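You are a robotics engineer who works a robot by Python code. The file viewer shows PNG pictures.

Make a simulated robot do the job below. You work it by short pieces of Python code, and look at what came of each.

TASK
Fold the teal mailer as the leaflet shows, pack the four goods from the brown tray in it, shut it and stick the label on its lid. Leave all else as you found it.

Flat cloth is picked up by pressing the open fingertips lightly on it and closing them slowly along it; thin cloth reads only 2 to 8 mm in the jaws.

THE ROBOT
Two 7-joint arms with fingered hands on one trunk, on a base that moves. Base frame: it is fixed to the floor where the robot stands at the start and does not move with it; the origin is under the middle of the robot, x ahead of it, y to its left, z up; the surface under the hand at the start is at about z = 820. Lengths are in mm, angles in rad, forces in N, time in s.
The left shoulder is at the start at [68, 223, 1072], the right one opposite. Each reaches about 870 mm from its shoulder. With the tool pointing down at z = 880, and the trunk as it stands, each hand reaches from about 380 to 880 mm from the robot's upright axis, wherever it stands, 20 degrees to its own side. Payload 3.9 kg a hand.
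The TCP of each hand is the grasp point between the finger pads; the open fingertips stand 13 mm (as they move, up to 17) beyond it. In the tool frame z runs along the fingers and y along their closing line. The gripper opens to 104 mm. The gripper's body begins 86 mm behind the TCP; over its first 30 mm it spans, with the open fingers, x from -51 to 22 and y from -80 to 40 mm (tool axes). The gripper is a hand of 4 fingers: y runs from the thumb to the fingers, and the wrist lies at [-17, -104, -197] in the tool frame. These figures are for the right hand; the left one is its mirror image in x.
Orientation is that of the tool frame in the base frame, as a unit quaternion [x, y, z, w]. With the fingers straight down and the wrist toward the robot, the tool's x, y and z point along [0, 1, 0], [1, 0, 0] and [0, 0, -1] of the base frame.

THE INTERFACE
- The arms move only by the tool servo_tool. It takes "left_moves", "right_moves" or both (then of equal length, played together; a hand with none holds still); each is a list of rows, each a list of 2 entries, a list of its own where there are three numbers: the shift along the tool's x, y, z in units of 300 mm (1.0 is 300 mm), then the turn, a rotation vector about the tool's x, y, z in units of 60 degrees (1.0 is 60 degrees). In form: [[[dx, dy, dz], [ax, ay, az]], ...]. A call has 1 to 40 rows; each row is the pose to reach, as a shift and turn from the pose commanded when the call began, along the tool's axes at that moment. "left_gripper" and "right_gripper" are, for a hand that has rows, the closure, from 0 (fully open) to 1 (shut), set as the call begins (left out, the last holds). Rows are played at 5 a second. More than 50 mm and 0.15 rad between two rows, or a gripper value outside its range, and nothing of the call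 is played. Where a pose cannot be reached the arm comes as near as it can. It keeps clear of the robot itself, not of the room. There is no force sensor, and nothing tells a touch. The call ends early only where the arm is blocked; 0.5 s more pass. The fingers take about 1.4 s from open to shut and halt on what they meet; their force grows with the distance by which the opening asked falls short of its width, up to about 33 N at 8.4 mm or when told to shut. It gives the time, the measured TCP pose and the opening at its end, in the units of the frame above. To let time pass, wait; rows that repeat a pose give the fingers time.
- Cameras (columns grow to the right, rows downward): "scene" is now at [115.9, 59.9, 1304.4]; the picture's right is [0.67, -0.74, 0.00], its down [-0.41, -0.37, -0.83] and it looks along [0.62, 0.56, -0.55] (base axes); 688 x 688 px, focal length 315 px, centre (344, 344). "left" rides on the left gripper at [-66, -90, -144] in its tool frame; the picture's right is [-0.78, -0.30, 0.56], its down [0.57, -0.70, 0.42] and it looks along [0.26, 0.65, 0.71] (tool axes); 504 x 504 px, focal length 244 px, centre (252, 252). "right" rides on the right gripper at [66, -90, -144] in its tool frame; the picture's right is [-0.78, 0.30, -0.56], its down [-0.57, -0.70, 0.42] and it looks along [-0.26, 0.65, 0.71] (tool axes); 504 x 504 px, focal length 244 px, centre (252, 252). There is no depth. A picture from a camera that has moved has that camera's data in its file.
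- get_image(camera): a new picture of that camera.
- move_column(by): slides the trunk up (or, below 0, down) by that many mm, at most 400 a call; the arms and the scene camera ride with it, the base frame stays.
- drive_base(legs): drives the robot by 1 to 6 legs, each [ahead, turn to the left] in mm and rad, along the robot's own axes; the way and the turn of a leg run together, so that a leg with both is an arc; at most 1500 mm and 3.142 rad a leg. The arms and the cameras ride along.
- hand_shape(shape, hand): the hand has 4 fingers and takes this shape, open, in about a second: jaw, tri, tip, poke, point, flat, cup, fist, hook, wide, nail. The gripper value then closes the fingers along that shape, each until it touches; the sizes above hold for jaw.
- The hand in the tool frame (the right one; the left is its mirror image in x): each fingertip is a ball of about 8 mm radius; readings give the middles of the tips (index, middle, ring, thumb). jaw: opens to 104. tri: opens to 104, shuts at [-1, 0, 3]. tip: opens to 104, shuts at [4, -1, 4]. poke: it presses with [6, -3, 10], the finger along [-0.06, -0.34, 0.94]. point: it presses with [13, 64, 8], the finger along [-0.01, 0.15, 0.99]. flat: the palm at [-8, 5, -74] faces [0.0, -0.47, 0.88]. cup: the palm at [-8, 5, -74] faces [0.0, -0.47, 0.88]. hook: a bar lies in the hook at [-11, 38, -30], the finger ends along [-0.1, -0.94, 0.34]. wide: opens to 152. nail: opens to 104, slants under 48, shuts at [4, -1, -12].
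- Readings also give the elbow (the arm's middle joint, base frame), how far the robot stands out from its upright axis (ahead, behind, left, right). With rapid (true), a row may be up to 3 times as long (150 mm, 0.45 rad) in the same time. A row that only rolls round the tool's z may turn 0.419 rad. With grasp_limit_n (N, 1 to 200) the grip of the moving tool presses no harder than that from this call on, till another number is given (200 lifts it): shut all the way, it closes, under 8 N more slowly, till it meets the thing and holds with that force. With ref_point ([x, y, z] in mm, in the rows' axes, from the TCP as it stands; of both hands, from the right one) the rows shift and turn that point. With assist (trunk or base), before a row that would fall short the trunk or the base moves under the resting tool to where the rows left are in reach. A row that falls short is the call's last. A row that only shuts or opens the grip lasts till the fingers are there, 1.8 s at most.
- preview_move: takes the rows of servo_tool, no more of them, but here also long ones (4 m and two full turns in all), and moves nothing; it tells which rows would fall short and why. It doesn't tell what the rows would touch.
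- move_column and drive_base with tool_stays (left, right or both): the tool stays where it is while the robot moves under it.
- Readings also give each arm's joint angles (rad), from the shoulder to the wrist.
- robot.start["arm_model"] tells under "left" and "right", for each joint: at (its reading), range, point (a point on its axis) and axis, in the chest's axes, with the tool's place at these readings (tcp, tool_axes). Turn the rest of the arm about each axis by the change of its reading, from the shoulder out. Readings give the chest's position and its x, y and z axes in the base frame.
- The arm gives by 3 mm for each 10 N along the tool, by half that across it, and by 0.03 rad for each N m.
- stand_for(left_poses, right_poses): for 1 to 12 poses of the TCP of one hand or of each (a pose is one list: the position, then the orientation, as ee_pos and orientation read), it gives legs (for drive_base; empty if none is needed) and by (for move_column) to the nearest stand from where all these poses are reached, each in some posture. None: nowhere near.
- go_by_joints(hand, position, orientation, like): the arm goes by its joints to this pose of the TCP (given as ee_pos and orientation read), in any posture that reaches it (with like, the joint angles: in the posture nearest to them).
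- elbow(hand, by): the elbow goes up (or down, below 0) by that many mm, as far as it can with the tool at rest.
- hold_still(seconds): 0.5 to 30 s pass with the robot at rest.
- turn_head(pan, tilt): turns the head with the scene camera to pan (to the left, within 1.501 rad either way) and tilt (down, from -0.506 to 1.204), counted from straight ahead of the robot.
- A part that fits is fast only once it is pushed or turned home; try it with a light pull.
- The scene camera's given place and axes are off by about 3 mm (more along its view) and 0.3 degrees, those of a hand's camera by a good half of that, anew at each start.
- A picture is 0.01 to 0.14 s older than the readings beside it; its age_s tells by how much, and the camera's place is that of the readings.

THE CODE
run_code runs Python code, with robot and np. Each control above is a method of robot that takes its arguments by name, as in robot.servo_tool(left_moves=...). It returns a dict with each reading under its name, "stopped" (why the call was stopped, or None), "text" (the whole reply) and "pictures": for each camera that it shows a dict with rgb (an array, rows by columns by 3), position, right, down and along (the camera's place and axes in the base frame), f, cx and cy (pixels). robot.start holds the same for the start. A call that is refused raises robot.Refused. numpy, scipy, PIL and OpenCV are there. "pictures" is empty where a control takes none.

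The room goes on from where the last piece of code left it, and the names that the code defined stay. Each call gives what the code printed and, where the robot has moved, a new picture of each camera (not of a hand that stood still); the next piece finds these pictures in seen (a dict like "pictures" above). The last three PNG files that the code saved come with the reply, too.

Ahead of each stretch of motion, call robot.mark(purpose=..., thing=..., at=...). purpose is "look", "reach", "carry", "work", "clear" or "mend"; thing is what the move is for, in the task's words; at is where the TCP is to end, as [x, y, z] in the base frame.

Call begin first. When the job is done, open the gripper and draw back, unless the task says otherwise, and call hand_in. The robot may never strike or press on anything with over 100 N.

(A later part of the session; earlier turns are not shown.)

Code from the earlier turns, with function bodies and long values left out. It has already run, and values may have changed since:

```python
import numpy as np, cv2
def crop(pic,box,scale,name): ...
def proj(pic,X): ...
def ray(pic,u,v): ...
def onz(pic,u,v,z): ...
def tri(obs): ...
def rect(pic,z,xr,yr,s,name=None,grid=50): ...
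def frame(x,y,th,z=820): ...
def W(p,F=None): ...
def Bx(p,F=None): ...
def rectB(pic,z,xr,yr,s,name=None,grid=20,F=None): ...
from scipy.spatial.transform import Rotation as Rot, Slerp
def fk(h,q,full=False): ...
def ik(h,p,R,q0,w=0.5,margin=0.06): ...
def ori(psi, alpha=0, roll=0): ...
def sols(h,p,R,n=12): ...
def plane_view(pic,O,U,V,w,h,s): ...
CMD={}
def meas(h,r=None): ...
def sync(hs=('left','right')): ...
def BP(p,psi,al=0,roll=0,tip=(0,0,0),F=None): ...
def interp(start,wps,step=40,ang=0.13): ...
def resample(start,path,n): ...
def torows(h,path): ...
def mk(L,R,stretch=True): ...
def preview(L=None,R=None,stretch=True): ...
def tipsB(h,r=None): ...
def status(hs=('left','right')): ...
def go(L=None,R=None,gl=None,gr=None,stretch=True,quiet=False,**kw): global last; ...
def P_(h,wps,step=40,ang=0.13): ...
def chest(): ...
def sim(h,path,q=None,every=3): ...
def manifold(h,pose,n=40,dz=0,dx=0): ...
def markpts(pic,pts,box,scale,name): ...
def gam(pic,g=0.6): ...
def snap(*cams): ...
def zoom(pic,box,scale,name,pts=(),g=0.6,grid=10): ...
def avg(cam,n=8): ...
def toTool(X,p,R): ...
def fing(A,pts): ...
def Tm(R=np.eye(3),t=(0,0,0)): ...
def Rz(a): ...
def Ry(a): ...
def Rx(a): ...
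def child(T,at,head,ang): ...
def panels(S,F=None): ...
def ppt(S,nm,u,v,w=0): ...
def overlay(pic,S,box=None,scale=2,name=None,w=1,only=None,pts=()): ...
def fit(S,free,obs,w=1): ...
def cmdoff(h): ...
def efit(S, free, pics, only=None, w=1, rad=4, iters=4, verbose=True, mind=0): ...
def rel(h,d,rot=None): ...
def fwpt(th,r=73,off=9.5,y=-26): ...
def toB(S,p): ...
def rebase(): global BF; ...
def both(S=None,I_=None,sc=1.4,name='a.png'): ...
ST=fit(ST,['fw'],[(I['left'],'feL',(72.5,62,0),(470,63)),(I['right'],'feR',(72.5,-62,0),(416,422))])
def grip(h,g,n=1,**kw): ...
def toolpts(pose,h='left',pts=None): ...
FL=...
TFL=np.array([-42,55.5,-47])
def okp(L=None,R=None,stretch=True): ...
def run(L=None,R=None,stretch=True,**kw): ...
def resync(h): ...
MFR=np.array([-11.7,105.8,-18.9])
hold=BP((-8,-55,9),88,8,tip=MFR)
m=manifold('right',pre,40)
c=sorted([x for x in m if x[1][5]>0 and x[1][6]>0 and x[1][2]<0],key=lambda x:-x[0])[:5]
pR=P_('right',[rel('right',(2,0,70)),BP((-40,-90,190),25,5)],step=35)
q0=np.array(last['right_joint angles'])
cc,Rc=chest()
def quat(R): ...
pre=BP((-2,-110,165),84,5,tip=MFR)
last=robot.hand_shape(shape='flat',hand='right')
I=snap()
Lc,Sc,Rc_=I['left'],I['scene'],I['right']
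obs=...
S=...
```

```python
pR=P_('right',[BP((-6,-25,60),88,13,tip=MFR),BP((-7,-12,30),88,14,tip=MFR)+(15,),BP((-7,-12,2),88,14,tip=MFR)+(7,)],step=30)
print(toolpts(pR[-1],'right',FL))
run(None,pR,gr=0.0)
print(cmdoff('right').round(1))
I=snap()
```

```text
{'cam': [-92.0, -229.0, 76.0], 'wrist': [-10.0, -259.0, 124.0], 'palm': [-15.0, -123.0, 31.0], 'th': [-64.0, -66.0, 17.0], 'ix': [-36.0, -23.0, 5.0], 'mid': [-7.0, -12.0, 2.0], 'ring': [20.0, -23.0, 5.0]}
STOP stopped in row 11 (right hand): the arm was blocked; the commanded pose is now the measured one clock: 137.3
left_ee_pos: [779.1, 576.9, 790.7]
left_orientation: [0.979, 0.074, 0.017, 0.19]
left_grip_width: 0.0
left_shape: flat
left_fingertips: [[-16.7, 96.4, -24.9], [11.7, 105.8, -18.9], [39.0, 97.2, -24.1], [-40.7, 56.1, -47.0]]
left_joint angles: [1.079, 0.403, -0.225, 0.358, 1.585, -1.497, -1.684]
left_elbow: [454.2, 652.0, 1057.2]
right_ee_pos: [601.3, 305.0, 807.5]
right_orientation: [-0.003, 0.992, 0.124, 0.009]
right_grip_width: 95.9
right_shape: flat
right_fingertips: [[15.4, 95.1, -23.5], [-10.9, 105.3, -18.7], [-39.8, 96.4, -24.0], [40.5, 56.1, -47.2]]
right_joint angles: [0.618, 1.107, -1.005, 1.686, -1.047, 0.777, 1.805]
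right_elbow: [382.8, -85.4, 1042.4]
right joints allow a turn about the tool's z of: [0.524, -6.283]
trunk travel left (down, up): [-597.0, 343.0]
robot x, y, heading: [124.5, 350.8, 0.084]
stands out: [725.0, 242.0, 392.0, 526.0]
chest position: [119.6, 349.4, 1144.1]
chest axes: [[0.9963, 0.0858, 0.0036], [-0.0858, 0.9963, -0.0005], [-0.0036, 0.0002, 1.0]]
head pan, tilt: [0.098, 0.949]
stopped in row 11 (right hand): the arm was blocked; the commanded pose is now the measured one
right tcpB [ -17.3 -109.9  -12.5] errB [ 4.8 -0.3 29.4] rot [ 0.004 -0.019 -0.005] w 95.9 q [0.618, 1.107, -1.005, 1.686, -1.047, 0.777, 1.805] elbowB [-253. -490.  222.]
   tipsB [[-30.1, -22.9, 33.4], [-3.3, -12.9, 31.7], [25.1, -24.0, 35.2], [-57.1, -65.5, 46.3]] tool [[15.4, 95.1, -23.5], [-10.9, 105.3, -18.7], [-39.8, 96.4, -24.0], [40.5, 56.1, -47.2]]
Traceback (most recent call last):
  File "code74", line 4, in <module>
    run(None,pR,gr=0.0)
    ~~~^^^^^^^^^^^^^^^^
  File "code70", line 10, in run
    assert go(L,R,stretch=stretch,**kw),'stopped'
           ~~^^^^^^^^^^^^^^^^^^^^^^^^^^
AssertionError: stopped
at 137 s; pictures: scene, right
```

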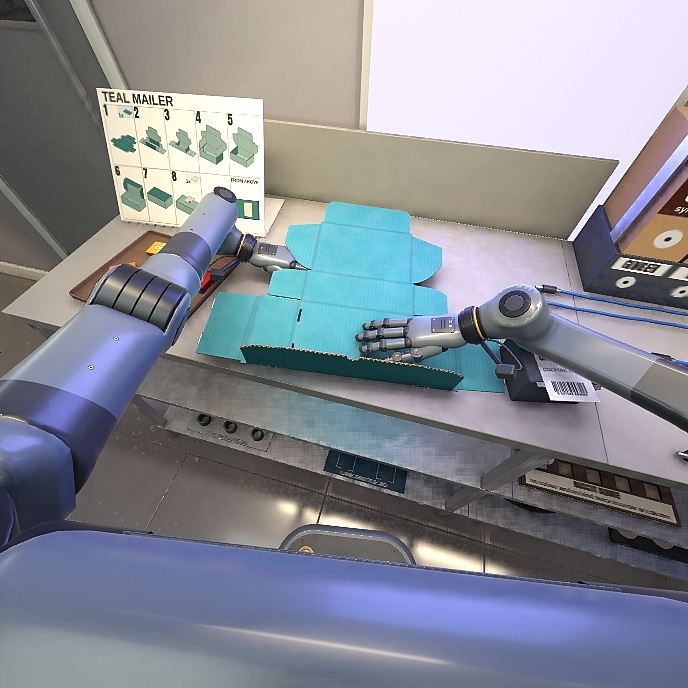

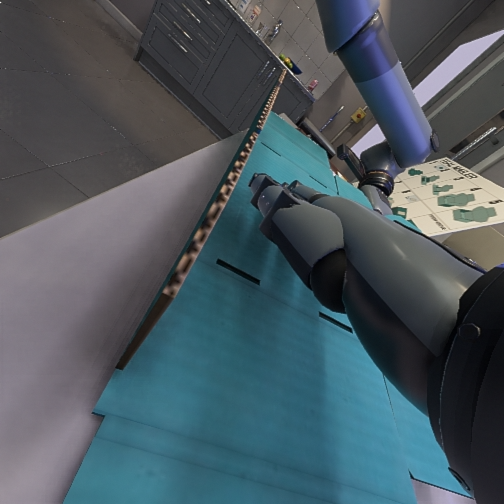

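```python
def armpts(h,q=None):
    q=np.array(last[h+'_joint angles']) if q is None else q
    cc,Rc=chest();p,R,pts,axs=fk(h,q,True);pts=pts@Rc.T+cc;axs=axs@Rc.T
    # wrist centre: where axes 6 and 7 meet; foot: where axes 5 and 6 meet
    def meet(p1,a1,p2,a2):
        t=np.linalg.lstsq(np.c_[a1,-a2],p2-p1,rcond=None)[0];return (p1+a1*t[0]+p2+a2*t[1])/2
    return dict(elbow=pts[3],j5=pts[4],foot=meet(pts[4],axs[4],pts[5],axs[5]),wrist=meet(pts[5],axs[5],pts[6],axs[6]),j6=pts[5],j7=pts[6])
for h in('right','left'): print(h,{k:Bx(v).round().tolist() for k,v in armpts(h).items()})
I=snap()
zoom(I['scene'],(420,260,688,430),4.5,'a.png',list(armpts('right').values()),g=0.7,grid=20)
```

```text
right {'elbow': [-256.0, -490.0, 224.0], 'j5': [-163.0, -444.0, 180.0], 'foot': [3.0, -298.0, 108.0], 'wrist': [-11.0, -260.0, 155.0], 'j6': [-11.0, -260.0, 155.0], 'j7': [-8.0, -218.0, 120.0]}
left {'elbow': [-152.0, 245.0, 237.0], 'j5': [-50.0, 271.0, 198.0], 'foot': [179.0, 294.0, 169.0], 'wrist': [169.0, 325.0, 116.0], 'j6': [169.0, 325.0, 116.0], 'j7': [174.0, 278.0, 88.0]}
at 137 s; pictures: a.png
```

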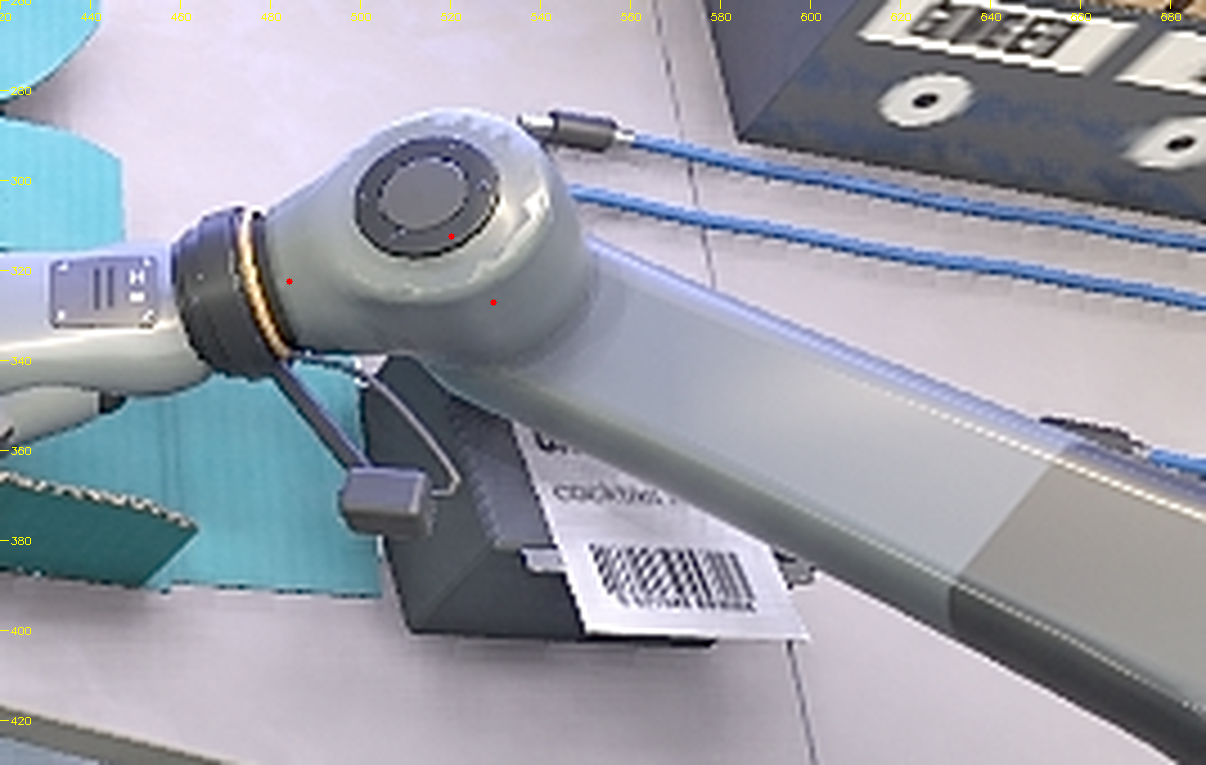

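```python
robot.mark(purpose='mend',thing="the mailer's base",at=(CMD['right'][0]+[0,0,25]).round().tolist())
resync('right')
run(None,P_('right',[rel('right',(0,0,25))],step=13))
for al,y0 in ((14,-12),(8,-12),(8,10)):
    pz=BP((-7,y0,6),88,al,tip=MFR);m=manifold('right',pz,40)
    print(al,y0)
    seen_=set()
    for x in sorted([x for x in m if x[1][5]>0 and x[1][6]>0 and x[1][2]<0],key=lambda x:x[2][2]):
        k=int(x[2][2]//40)
        if k in seen_: continue
        seen_.add(k);ap=armpts('right',x[1]);print('  ',round(x[0],2),x[1].round(2),'elb',x[2].round(),'foot',Bx(ap['foot']).round(),'wr',Bx(ap['wrist']).round())
```

```text
right tcpB [ -14.9 -111.2   12.6] errB [-0.1 -1.2  1. ] rot [-0.    -0.     0.002] w 95.9 q [0.641, 1.145, -0.99, 1.73, -1.042, 0.789, 1.845] elbowB [-252. -495.  237.]
   tipsB [[-27.9, -24.2, 58.5], [-1.2, -14.2, 56.8], [27.3, -25.2, 60.3], [-54.9, -66.9, 71.4]] tool [[15.4, 95.1, -23.5], [-10.9, 105.3, -18.7], [-39.8, 96.4, -24.0], [40.5, 56.1, -47.2]]
14 -12
   0.88 [ 0.51  1.02 -0.9   1.63 -1.16  0.84  1.81] elb [-264. -480.  193.] foot [   3. -297.   81.] wr [ -10. -259.  127.]
   0.86 [ 0.63  1.09 -1.09  1.65 -1.    0.73  1.74] elb [-249. -487.  221.] foot [  -2. -298.   80.] wr [ -10. -259.  127.]
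   0.84 [ 0.73  1.14 -1.24  1.67 -0.87  0.66  1.67] elb [-238. -489.  243.] foot [  -6. -298.   80.] wr [ -10. -259.  127.]
   0.02 [ 1.78  0.96 -2.55  1.97  0.99  0.48  0.29] elb [-148. -395.  422.] foot [ -70. -268.  114.] wr [ -10. -259.  127.]
8 -12
   0.85 [ 0.43  0.92 -0.68  1.66 -1.46  1.03  2.01] elb [-271. -467.  167.] foot [  15. -285.  113.] wr [ -10. -245.  153.]
   0.83 [ 0.64  1.08 -1.    1.68 -1.21  0.82  1.95] elb [-245. -484.  222.] foot [  11. -286.  112.] wr [ -10. -245.  153.]
   0.81 [ 0.82  1.16 -1.26  1.7  -1.03  0.7   1.86] elb [-228. -487.  259.] foot [   6. -287.  111.] wr [ -10. -245.  153.]
   0.79 [ 0.95  1.19 -1.45  1.72 -0.88  0.61  1.78] elb [-217. -485.  284.] foot [   1. -288.  110.] wr [ -10. -245.  153.]
   0.54 [ 1.39  1.19 -2.03  1.82 -0.28  0.41  1.34] elb [-186. -464.  355.] foot [ -25. -287.  110.] wr [ -10. -245.  153.]
8 10
   0.86 [ 0.41  0.8  -0.61  1.65 -1.58  1.1   2.06] elb [-271. -445.  143.] foot [  17. -262.  114.] wr [ -10. -223.  153.]
   0.85 [ 0.57  0.96 -0.87  1.66 -1.38  0.91  2.04] elb [-247. -467.  190.] foot [  16. -263.  114.] wr [ -10. -223.  153.]
   0.84 [ 0.65  1.02 -0.99  1.67 -1.28  0.83  2.02] elb [-237. -473.  211.] foot [  15. -263.  113.] wr [ -10. -223.  153.]
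   0.82 [ 0.82  1.1  -1.24  1.69 -1.1   0.7   1.94] elb [-219. -477.  249.] foot [  11. -264.  112.] wr [ -10. -223.  153.]
   0.74 [ 1.25  1.15 -1.82  1.77 -0.56  0.44  1.6 ] elb [-186. -463.  326.] foot [  -9. -267.  109.] wr [ -10. -223.  153.]
   0.48 [ 1.45  1.12 -2.09  1.83 -0.17  0.35  1.3 ] elb [-172. -448.  361.] foot [ -28. -264.  111.] wr [ -10. -223.  153.]
at 138 s; pictures: scene, right
```

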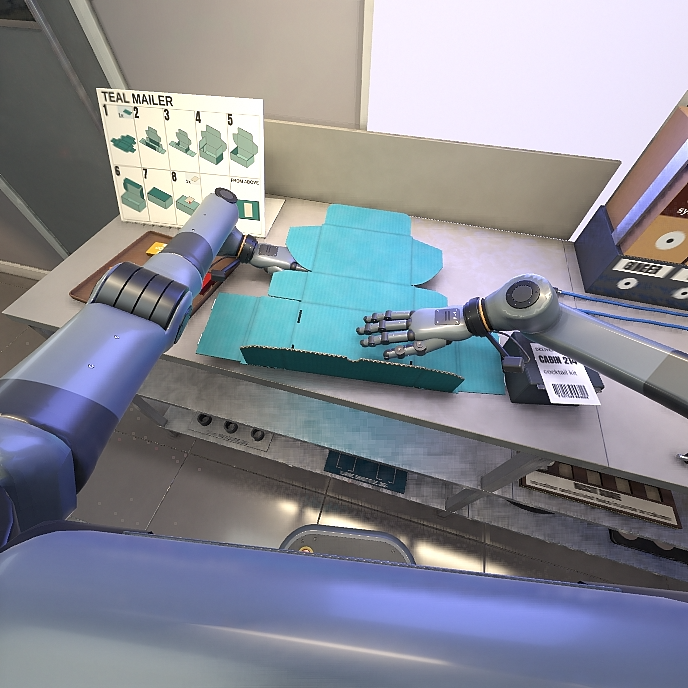

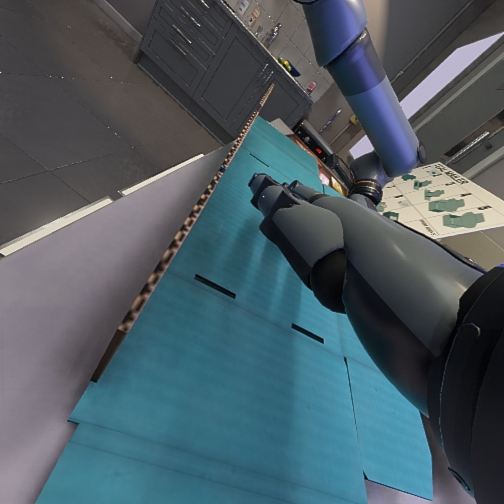

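```python
pR=P_('right',[BP((-8,2,36),87,6,tip=MFR)+(12,),BP((-8,2,3),87,6,tip=MFR)+(7,)],step=30)
robot.mark(purpose='reach',thing="the mailer's base",at=pR[-1][0].round().tolist())
run(None,pR)
print(cmdoff('right').round(1),{k:Bx(v).round().tolist() for k,v in armpts('right').items()})
I=snap()
```

```text
right tcpB [-23.1 -98.7 -20.6] errB [2.  1.8 6.3] rot [ 0.029 -0.007 -0.002] w 95.9 q [0.724, 1.1, -1.105, 1.714, -1.199, 0.75, 2.009] elbowB [-232. -482.  237.]
   tipsB [[-35.6, -7.1, 15.2], [-6.1, 5.3, 16.9], [20.7, -6.5, 20.5], [-61.2, -47.3, 33.5]] tool [[17.2, 94.8, -23.4], [-11.6, 108.8, -23.1], [-39.0, 99.1, -27.9], [40.5, 56.1, -47.2]]
[[ -1.6  -0.9  -8.2]
 [ -2.5  -0.5  -9.9]
 [ -1.8  -1.  -10.5]
 [ -1.7  -0.6  -7.5]] {'elbow': [-234.0, -483.0, 237.0], 'j5': [-145.0, -430.0, 193.0], 'foot': [8.0, -271.0, 120.0], 'wrist': [-16.0, -230.0, 159.0], 'j6': [-16.0, -230.0, 159.0], 'j7': [-14.0, -192.0, 120.0]}
at 140 s; pictures: scene, right
```

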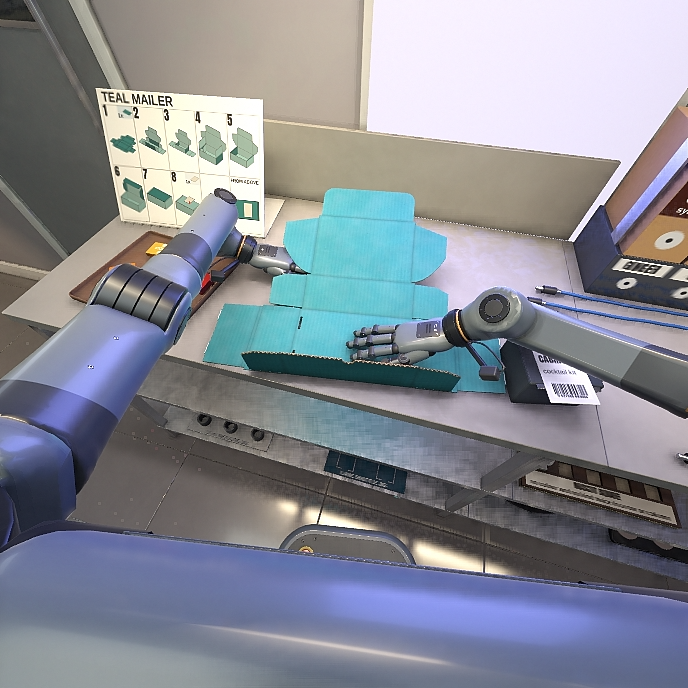

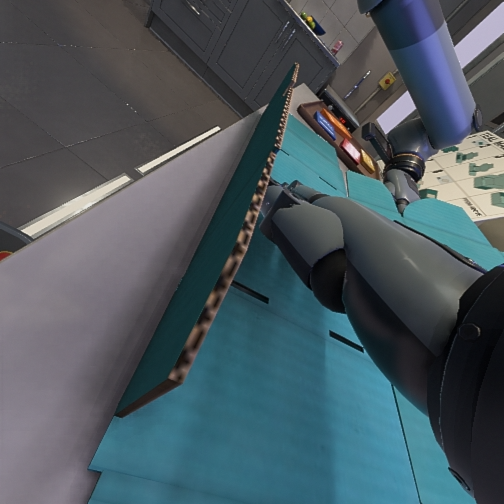

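```python
def bwpt(th,y,r=66,off=10):
    t=np.radians(th);return (77+r*np.cos(t)+off*np.sin(t),y,1+r*np.sin(t)-off*np.cos(t))
pR=P_('right',[BP((22,8,-1),87,6,tip=MFR)],step=10)
run(None,pR)
pL=P_('left',[BP(bwpt(t,y),ps,22,tip=TFL) for t,y,ps in ((44,110,-84),(52,100,-85),(60,88,-86),(68,76,-87),(76,66,-88),(84,60,-89),(92,58,-90))],step=20)
robot.mark(purpose='work',thing="the mailer's back wall",at=pL[-1][0].round().tolist())
sim('left',pL,every=2)
print(okp(pL,None))
```

```text
right tcpB [  3.1 -92.6 -25.6] errB [-1.8  1.9  5.3] rot [ 0.033 -0.01   0.02 ] w 95.9 q [0.761, 1.019, -1.101, 1.588, -1.169, 0.805, 1.943] elbowB [-214. -466.  226.]
   tipsB [[-11.5, -1.4, 10.5], [17.2, 9.1, 8.7], [43.9, -2.4, 8.9], [-36.3, -42.3, 28.5]] tool [[17.2, 94.8, -23.4], [-11.1, 105.9, -19.8], [-38.2, 95.3, -21.3], [40.5, 56.1, -47.2]]
0 e 0.2 [ 1.22  0.36 -0.21  0.09  1.57 -1.5  -1.8 ] elb [-133.  223.  273.] wr [169. 319. 118.]
1 e 4.6 [ 1.23  0.33  0.22  0.09  1.13 -1.54 -1.79] elb [-133.  225.  278.] wr [173. 310. 123.]
2 e 7.3 [ 1.3   0.27  1.76  0.09 -0.41 -1.57 -1.84] elb [-137.  235.  268.] wr [173. 298. 128.]
4 e 0.0 [ 1.41 -0.07  1.84  0.68 -0.5  -1.78 -1.97] elb [-135.  133.  269.] wr [154. 272. 141.]
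6 e 0.0 [ 1.44 -0.15  1.86  0.81 -0.52 -1.85 -2.01] elb [-139.  109.  271.] wr [144. 262. 146.]
True
at 142 s; pictures: scene, right
```

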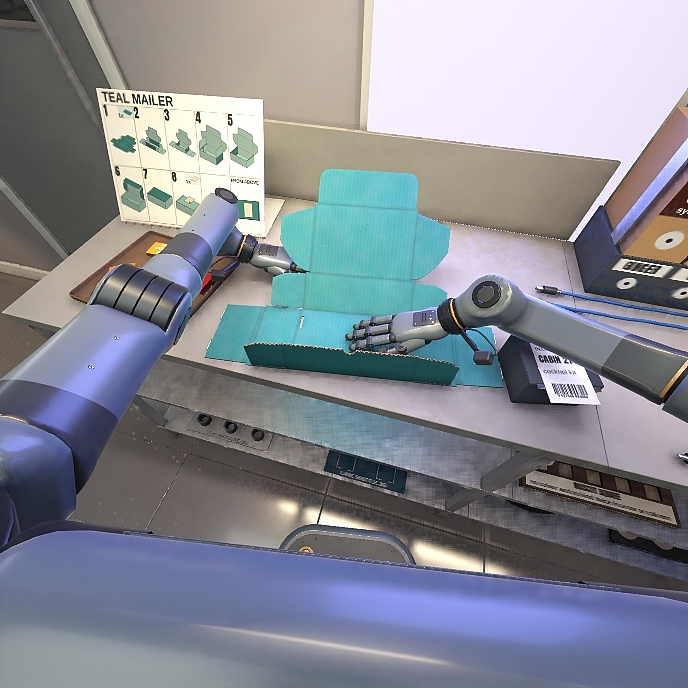

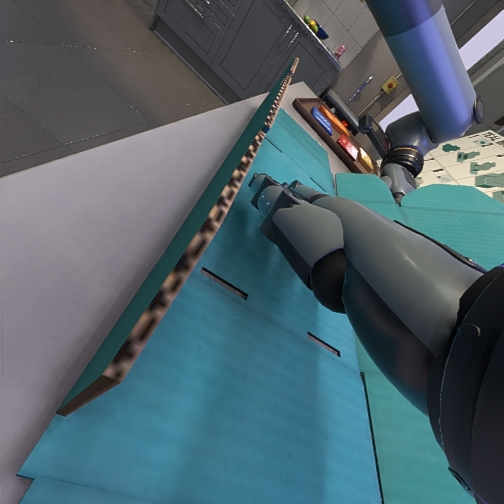

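```python
last=robot.drive_base(legs=[[60,0]],tool_stays='both')
print(last['stopped'],last['robot x, y, heading']);status()
for h in('left','right'): print(h,cmdoff(h).round(1).tolist())
I=snap()
S=dict(ST);S.update(x=10,y=0,z=0,ry=0,rx=0,bw=30,lid=-3,fw=86)
S=efit(S,['x','y','th'],[I['scene'],I['right']],only=['sL','sR','s2L','s2R'],rad=7)
S=efit(S,['bw'],[I['scene']],only=['dL','dR','tuck'],rad=8)
S=efit(S,['bw','lid','fw'],[I['scene']],only=['dL','dR','tuck','beR','beL','feL','feR'],rad=4)
overlay(I['scene'],S,(170,150,540,440),3.3,'c.png')
print({k:Bx(v).round().tolist() for k,v in armpts('right').items()})
```

```text
None [134.1, 349.9, 0.088]
left tcpB [173.6 153.6 -31.4] errB [-0.9 -0.7  0.1] rot [0.004 0.001 0.002] w 0.0 q [1.23, 0.365, -0.241, 0.052, 1.597, -1.497, -1.834] elbowB [-124.  224.  277.]
   tipsB [[165.9, 72.5, 26.7], [194.9, 64.2, 25.6], [221.0, 77.0, 27.2], [135.4, 115.5, 33.3]] tool [[-16.3, 95.7, -24.2], [11.7, 105.8, -18.9], [39.0, 97.2, -24.1], [-42.0, 55.4, -47.5]]
right tcpB [  4.2 -92.7 -25.4] errB [-0.7  1.8  5.5] rot [ 0.033 -0.008  0.014] w 95.9 q [0.752, 1.035, -1.107, 1.62, -1.18, 0.789, 1.962] elbowB [-210. -469.  228.]
   tipsB [[-9.8, -1.4, 10.7], [19.0, 9.0, 8.9], [46.5, -2.2, 10.8], [-34.8, -42.1, 28.8]] tool [[17.2, 94.8, -23.4], [-11.1, 105.9, -19.8], [-39.1, 96.1, -22.9], [40.5, 56.1, -47.2]]
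left [[-0.3, -0.1, 0.3], [0.3, -0.1, 1.4], [0.8, 1.0, 0.8], [0.0, 0.2, -0.3]]
right [[2.9, -0.7, -7.7], [2.7, -1.3, -8.9], [2.6, -0.3, -8.8], [2.1, 0.1, -6.8]]
{'x': 8.3, 'y': 6.7, 'th': 2.9} n 87 med 0.32
{'bw': 42.1} n 61 med 0.85
{'bw': 45.0, 'lid': -6.8, 'fw': 26.2} n 90 med 0.36
{'elbow': [-212.0, -468.0, 230.0], 'j5': [-121.0, -418.0, 186.0], 'foot': [37.0, -265.0, 115.0], 'wrist': [15.0, -223.0, 155.0], 'j6': [15.0, -223.0, 155.0], 'j7': [17.0, -185.0, 116.0]}
at 144 s; pictures: scene, c.png
```

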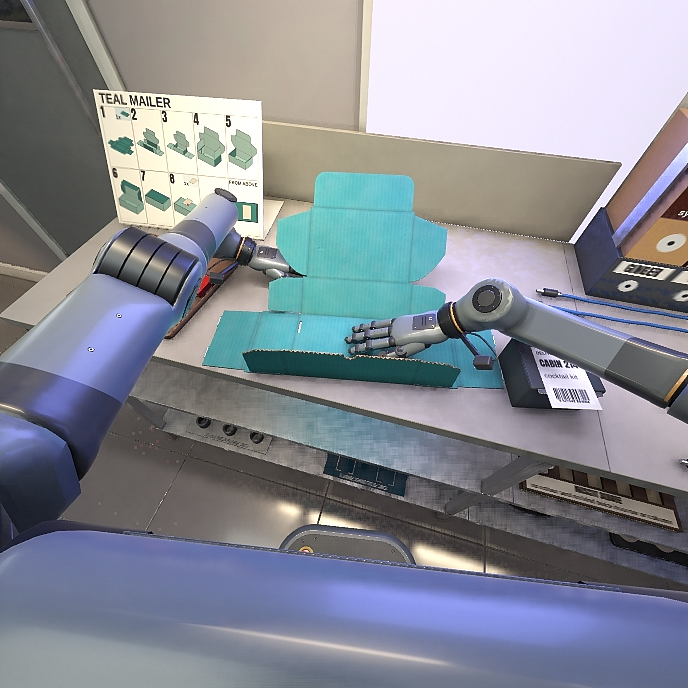

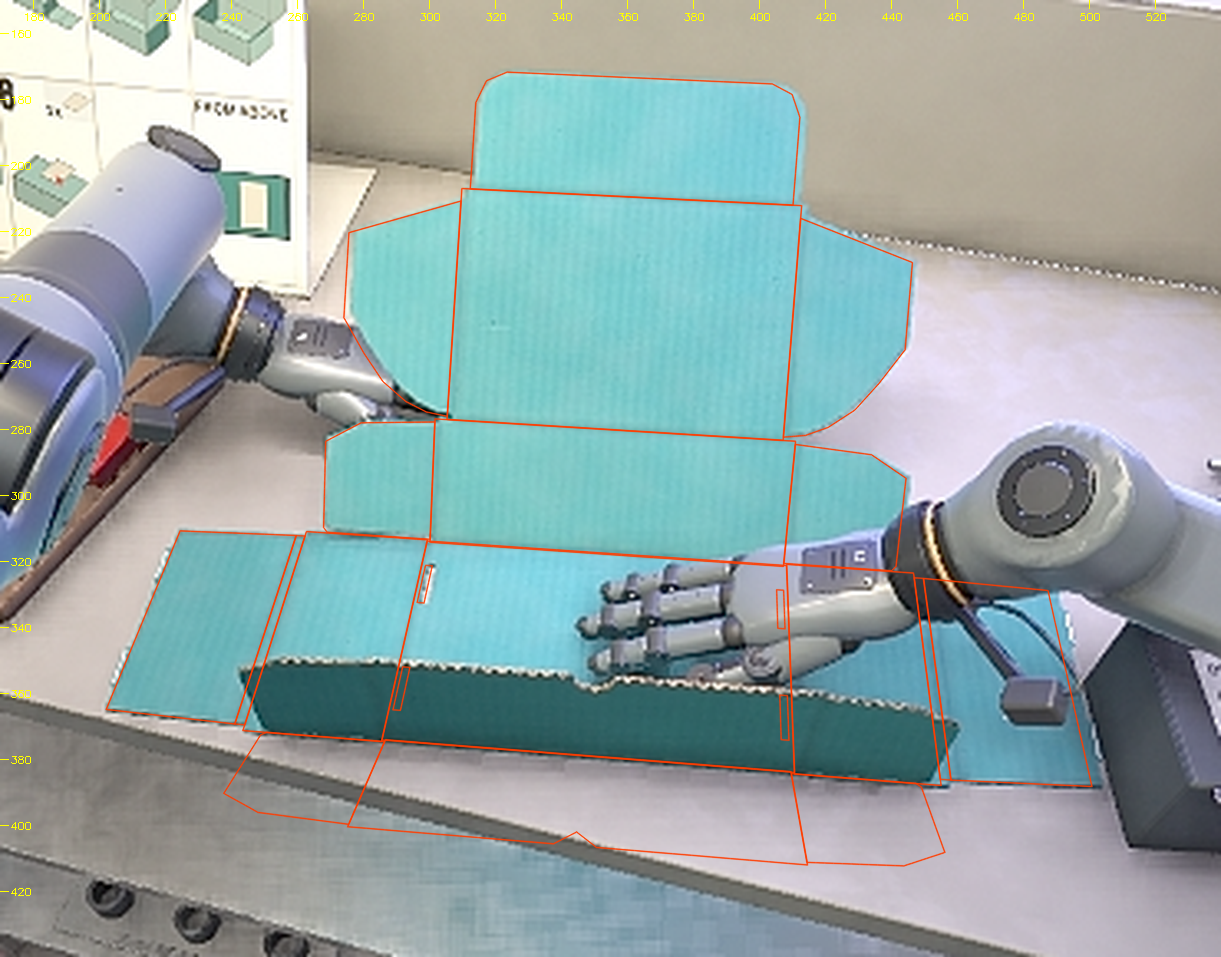

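```python
print(last['text'][-400:])
ST.update(x=8.3,y=6.7,th=2.9,bw=45,lid=-7,fw=90);rebase()
resync('left');print(Bx(CMD['left'][0]+CMD['left'][1]@TFL))
pL=P_('left',[BP(bwpt(t,y),ps,22,tip=TFL) for t,y,ps in ((52,100,-85),(60,88,-86),(68,76,-87),(76,66,-88),(84,60,-89),(92,58,-90))],step=20)
preview(pL,None)
for pz in (pL[0],pL[2],pL[-1]):
    m=manifold('left',pz,24)
    print([ (x[1].round(2).tolist(),x[2].round().tolist()) for x in sorted([x for x in m if x[1][5]<0 and x[1][4]>0.8],key=lambda x:-x[0])[:2]])
q=np.array(last['left_joint angles'])
for q4 in (0.05,0.15,0.25,0.35,0.45,0.6):
    q[3]=q4;print(q4,Bx(armpts('left',q)['wrist']).round(), np.linalg.norm(armpts('left',q)['wrist']-(chest()[0]+chest()[1]@[68,223,0])).round())
```

```text
t angles: [0.752, 1.035, -1.107, 1.62, -1.18, 0.789, 1.962]
right_elbow: [424.1, -62.1, 1047.6]
trunk travel left (down, up): [-598.0, 342.0]
robot x, y, heading: [134.1, 349.9, 0.088]
stands out: [725.0, 244.0, 393.0, 505.0]
chest position: [133.1, 350.7, 1146.1]
chest axes: [[0.9963, 0.0858, 0.0005], [-0.0858, 0.9963, 0.0], [-0.0005, -0.0001, 1.0]]
head pan, tilt: [0.098, 0.949]
cut short: leg 1
[132.64625132 102.15548555  33.40503346]
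every row is in reach
left fingertips at the last pose, as now bent (base frame): [[730.0, 445.0, 881.0], [759.0, 437.0, 881.0], [786.0, 449.0, 882.0], [700.0, 489.0, 887.0]]
[([0.87, 0.65, -0.59, 0.9, 1.97, -1.31, -1.45], [-177.0, 320.0, 206.0]), ([0.86, 0.63, -0.53, 0.9, 1.92, -1.33, -1.44], [-178.0, 317.0, 201.0])]
[([0.91, 0.75, -0.79, 1.03, 2.15, -1.21, -1.42], [-178.0, 338.0, 224.0]), ([0.78, 0.6, -0.43, 1.06, 1.8, -1.36, -1.34], [-189.0, 315.0, 182.0])]
[([0.7, 0.57, -0.36, 1.22, 1.72, -1.4, -1.27], [-205.0, 316.0, 162.0]), ([0.67, 0.49, -0.25, 1.22, 1.6, -1.47, -1.26], [-207.0, 299.0, 148.0])]
0.05 [180. 310. 114.] 650.0
0.15 [197. 294. 140.] 655.0
0.25 [211. 276. 167.] 659.0
0.35 [222. 259. 196.] 661.0
0.45 [229. 240. 225.] 661.0
0.6 [233. 213. 270.] 659.0
at 144 s; pictures: scene
```

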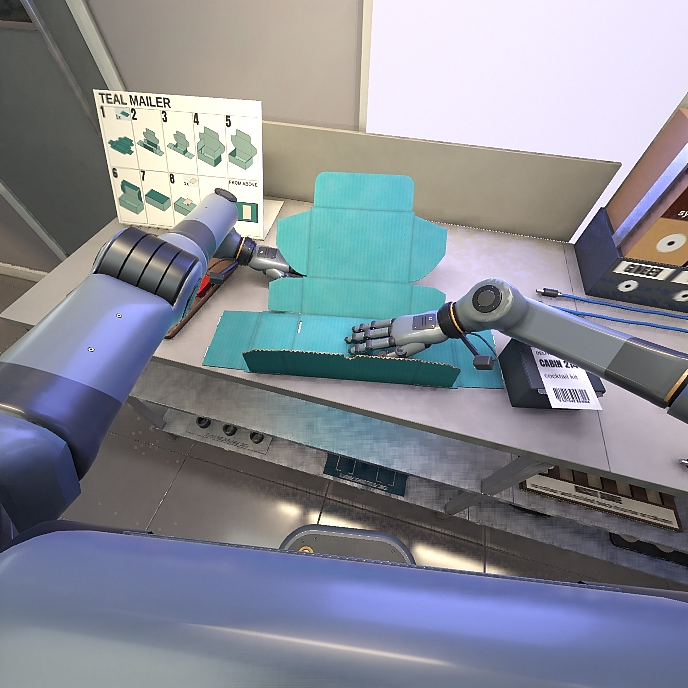

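```python
tgt=BP(bwpt(52,100),-85,22,tip=TFL)
cc,Rc=chest();q0=np.array(last['left_joint angles'])
q1,e=ik('left',Rc.T@(tgt[0]-cc),Rc.T@tgt[1],np.array([0.87,0.6,-0.45,0.9,1.85,-1.35,-1.44]),0.5);print(q1.round(2),e)
dev=[]
for t in np.linspace(0,1,7):
    p,R=fk('left',q0+(q1-q0)*t);dev.append(Bx(Rc@(p+R@TFL)+cc).round())
print(dev)
if max(d[2] for d in dev)<55 and min(d[2] for d in dev)>18:
    last=robot.go_by_joints(hand='left',position=tgt[0].tolist(),orientation=quat(tgt[1]),like=q1.tolist())
    print(last['stopped']);CMD['left']=tgt;status()
    for h in('left','right'): print(h,cmdoff(h).round(1).tolist())
```

```text
[ 0.84  0.6  -0.46  0.9   1.85 -1.36 -1.43] 0.000103631436157434
[array([134., 103.,  35.]), array([148., 112.,  38.]), array([156., 118.,  41.]), array([157., 119.,  44.]), array([153., 117.,  46.]), array([142., 110.,  47.]), array([126., 100.,  47.])]
None
left tcpB [164.1 137.  -17.9] errB [-0.3 -0.4 -0.4] rot [-0.002  0.004  0.006] w 0.0 q [0.829, 0.588, -0.431, 0.901, 1.817, -1.368, -1.422] elbowB [-182.  308.  192.]
   tipsB [[155.4, 56.3, 40.6], [184.3, 47.6, 39.4], [210.6, 60.0, 40.8], [127.7, 99.4, 47.2]] tool [[-16.3, 95.7, -24.2], [11.7, 105.8, -18.9], [39.0, 97.2, -24.1], [-39.9, 56.0, -47.4]]
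right tcpB [ -9.1 -98.8 -25.5] errB [-0.6  2.1  5.4] rot [ 0.029 -0.007  0.013] w 95.9 q [0.754, 1.033, -1.11, 1.618, -1.183, 0.787, 1.967] elbowB [-240. -462.  233.]
   tipsB [[-18.2, -6.7, 10.3], [10.9, 3.7, 9.1], [38.0, -9.9, 10.6], [-45.2, -46.0, 28.6]] tool [[17.2, 94.8, -23.4], [-10.8, 107.5, -20.4], [-39.0, 96.7, -23.2], [40.5, 56.1, -47.2]]
left [[-1.2, -0.2, 0.4], [-0.8, -0.3, 0.6], [-0.8, -0.1, 0.2], [-0.6, 0.4, -0.2]]
right [[2.7, -1.2, -7.3], [2.7, -2.2, -9.1], [2.5, -1.3, -7.6], [1.9, -0.5, -6.6]]
at 146 s; pictures: scene, left
```

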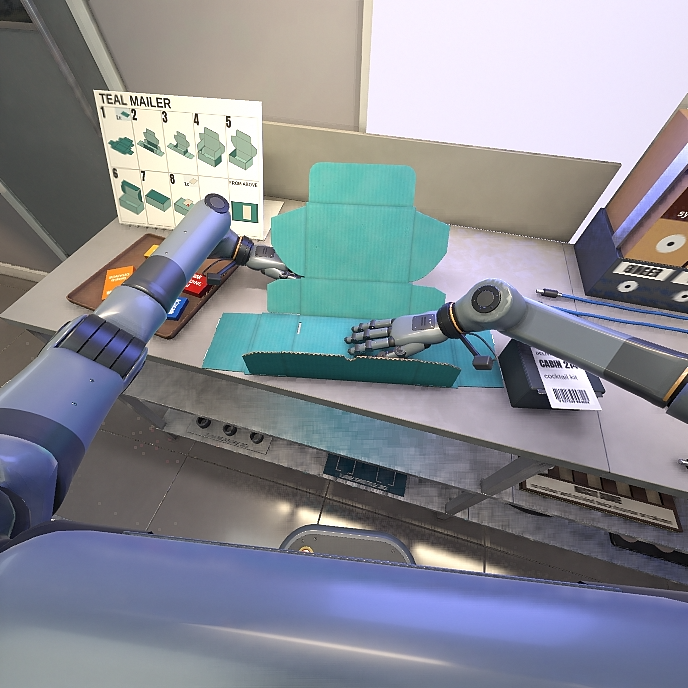

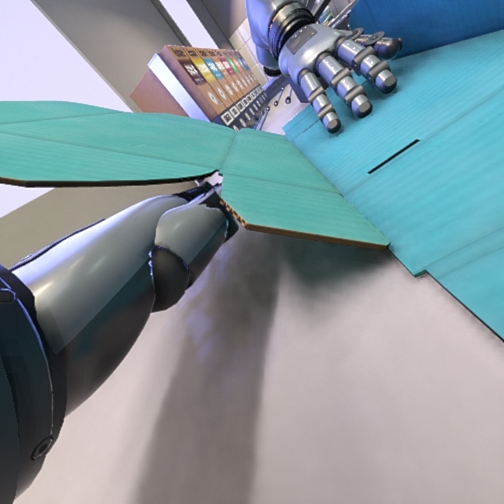

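```python
pL=P_('left',[BP(bwpt(t,y),ps,21,tip=TFL) for t,y,ps in ((60,88,-86),(68,76,-87),(76,66,-88),(84,58,-90),(92,54,-91),(100,52,-92))],step=20)
robot.mark(purpose='work',thing="the mailer's back wall",at=pL[-1][0].round().tolist())
run(pL,None)
I=snap()
S=dict(ST);S.update(bw=100,lid=0,fw=90)
S=efit(S,['x','y','th'],[I['scene']],only=['sL','sR','s2L','s2R'],rad=5)
overlay(I['scene'],S,(170,100,540,440),3.3,'c.png');both(S)
status(['right'])
```

```text
left tcpB [117.7  85.4   3.6] errB [-0.9 -0.1 -0.4] rot [0.003 0.005 0.003] w 0.0 q [0.724, 0.627, -0.463, 1.246, 1.798, -1.363, -1.264] elbowB [-203.  324.  172.]
   tipsB [[99.1, 5.2, 60.4], [126.7, -7.0, 58.9], [154.3, 2.0, 60.5], [75.4, 51.3, 68.3]] tool [[-16.3, 95.7, -24.2], [11.7, 105.8, -18.9], [39.0, 97.2, -24.1], [-41.5, 56.1, -47.6]]
{'x': -1.8, 'y': 0.5, 'th': 0.8} n 49 med 0.21
right tcpB [ -7.8 -97.4 -25.5] errB [0.7 3.5 5.4] rot [ 0.031 -0.007  0.013] w 95.9 q [0.756, 1.031, -1.11, 1.618, -1.183, 0.787, 1.969] elbowB [-240. -462.  233.]
   tipsB [[-16.8, -5.4, 10.5], [11.3, 3.6, 9.5], [39.3, -8.6, 10.8], [-43.9, -44.7, 28.7]] tool [[17.2, 94.8, -23.4], [-10.0, 106.1, -20.8], [-39.0, 96.7, -23.2], [40.5, 56.1, -47.2]]
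at 148 s; pictures: scene, left, c.png, a.png
```

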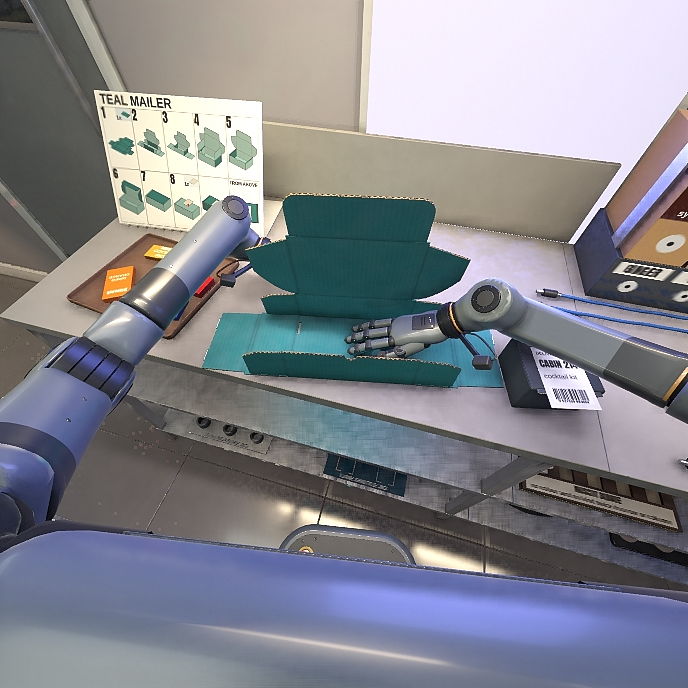

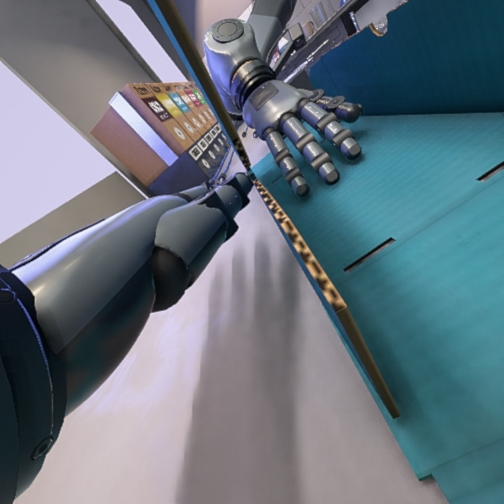

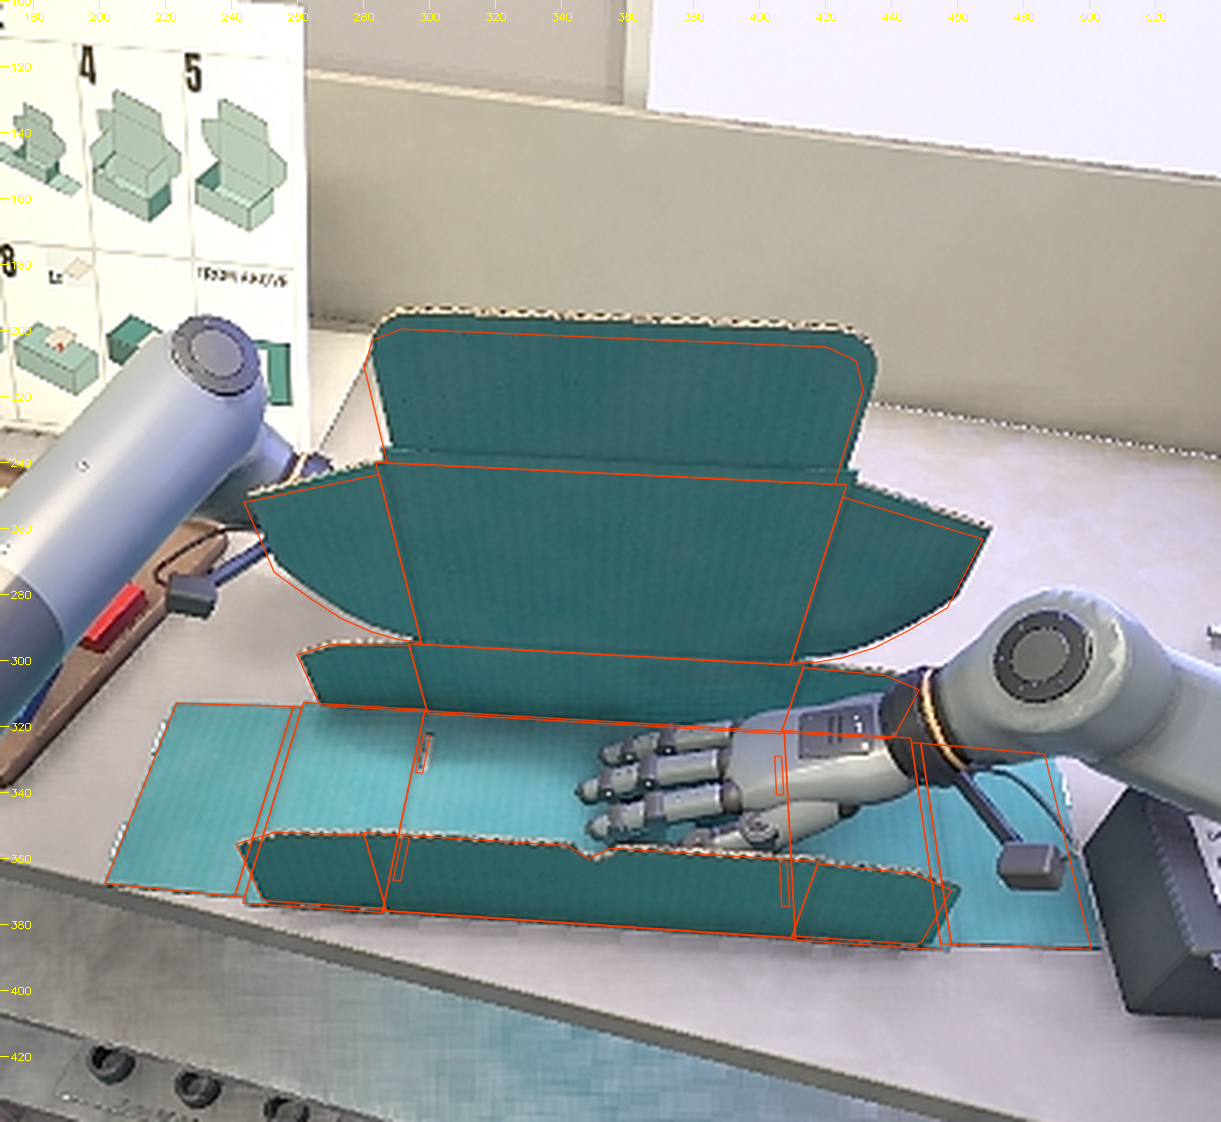

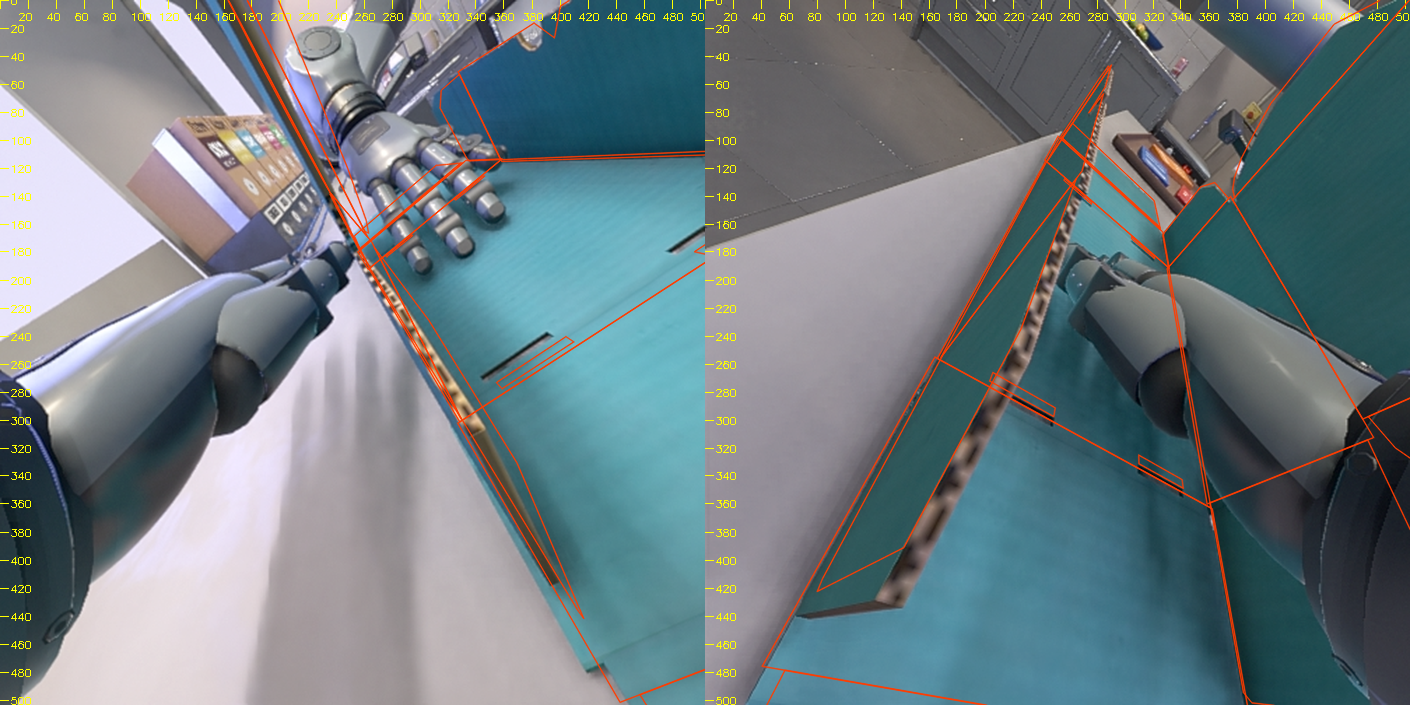

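```python
ST.update(x=-1,y=-3.5,th=0.5);rebase()
run(P_('left',[BP(bwpt(t,56),-90,21,tip=TFL) for t in (88,76,64)],step=20),None,quiet=True)
resync('right')
robot.mark(purpose='reach',thing="the mailer's base",at=BP((-7,-45,-1),86,5,tip=MFR)[0].round().tolist())
pR=P_('right',[rel('right',(0,0,15))+(15,),BP((-7,-45,18),86,5,tip=MFR)+(30,),BP((-7,-45,-1),86,5,tip=MFR)+(7,)])
q=sim('right',pR);print({k:Bx(v).round().tolist() for k,v in armpts('right',q).items()})
run(None,pR)
print(cmdoff('right').round(1).tolist(),{k:Bx(v).round().tolist() for k,v in armpts('right').items()})
I=snap()
S=dict(ST);S.update(bw=64,lid=-5,fw=90)
S=efit(S,['x','y','th'],[I['scene']],only=['sL','sR','s2L','s2R'],rad=5)
both(S)
```

```text
0 e 0.0 [ 0.76  1.04 -1.1   1.62 -1.17  0.8   1.97] elb [-247. -458.  233.] wr [  -3. -228.  162.]
3 e 0.0 [ 0.7   1.18 -1.07  1.69 -1.14  0.85  1.89] elb [-273. -483.  252.] wr [ -18. -270.  170.]
5 e 0.0 [ 0.69  1.16 -1.08  1.67 -1.14  0.84  1.87] elb [-273. -481.  245.] wr [ -18. -270.  158.]
{'elbow': [-273.0, -481.0, 245.0], 'j5': [-177.0, -444.0, 199.0], 'foot': [-2.0, -315.0, 118.0], 'wrist': [-18.0, -270.0, 158.0], 'j6': [-18.0, -270.0, 158.0], 'j7': [-15.0, -233.0, 117.0]}
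right tcpB [ -28.  -147.4  -21.4] errB [-2.1  0.3  7.6] rot [-0.007  0.004 -0.015] w 95.9 q [0.705, 1.178, -1.084, 1.696, -1.147, 0.836, 1.911] elbowB [-270. -483.  248.]
   tipsB [[-37.2, -53.7, 9.6], [-8.2, -44.0, 9.0], [19.0, -56.5, 9.3], [-63.8, -92.0, 30.3]] tool [[17.2, 94.8, -23.4], [-10.9, 106.8, -22.0], [-39.0, 96.7, -23.2], [40.5, 56.1, -47.2]]
[[0.4, 0.2, -4.6], [0.5, -0.4, -6.0], [0.2, 0.3, -5.3], [-0.1, 0.1, -4.3]] {'elbow': [-273.0, -483.0, 252.0], 'j5': [-177.0, -445.0, 207.0], 'foot': [-3.0, -313.0, 128.0], 'wrist': [-20.0, -268.0, 167.0], 'j6': [-20.0, -268.0, 167.0], 'j7': [-17.0, -232.0, 126.0]}
{'x': -2.4, 'y': 7.3, 'th': 0.9} n 54 med 0.35
at 151 s; pictures: scene, right, left, a.png
```

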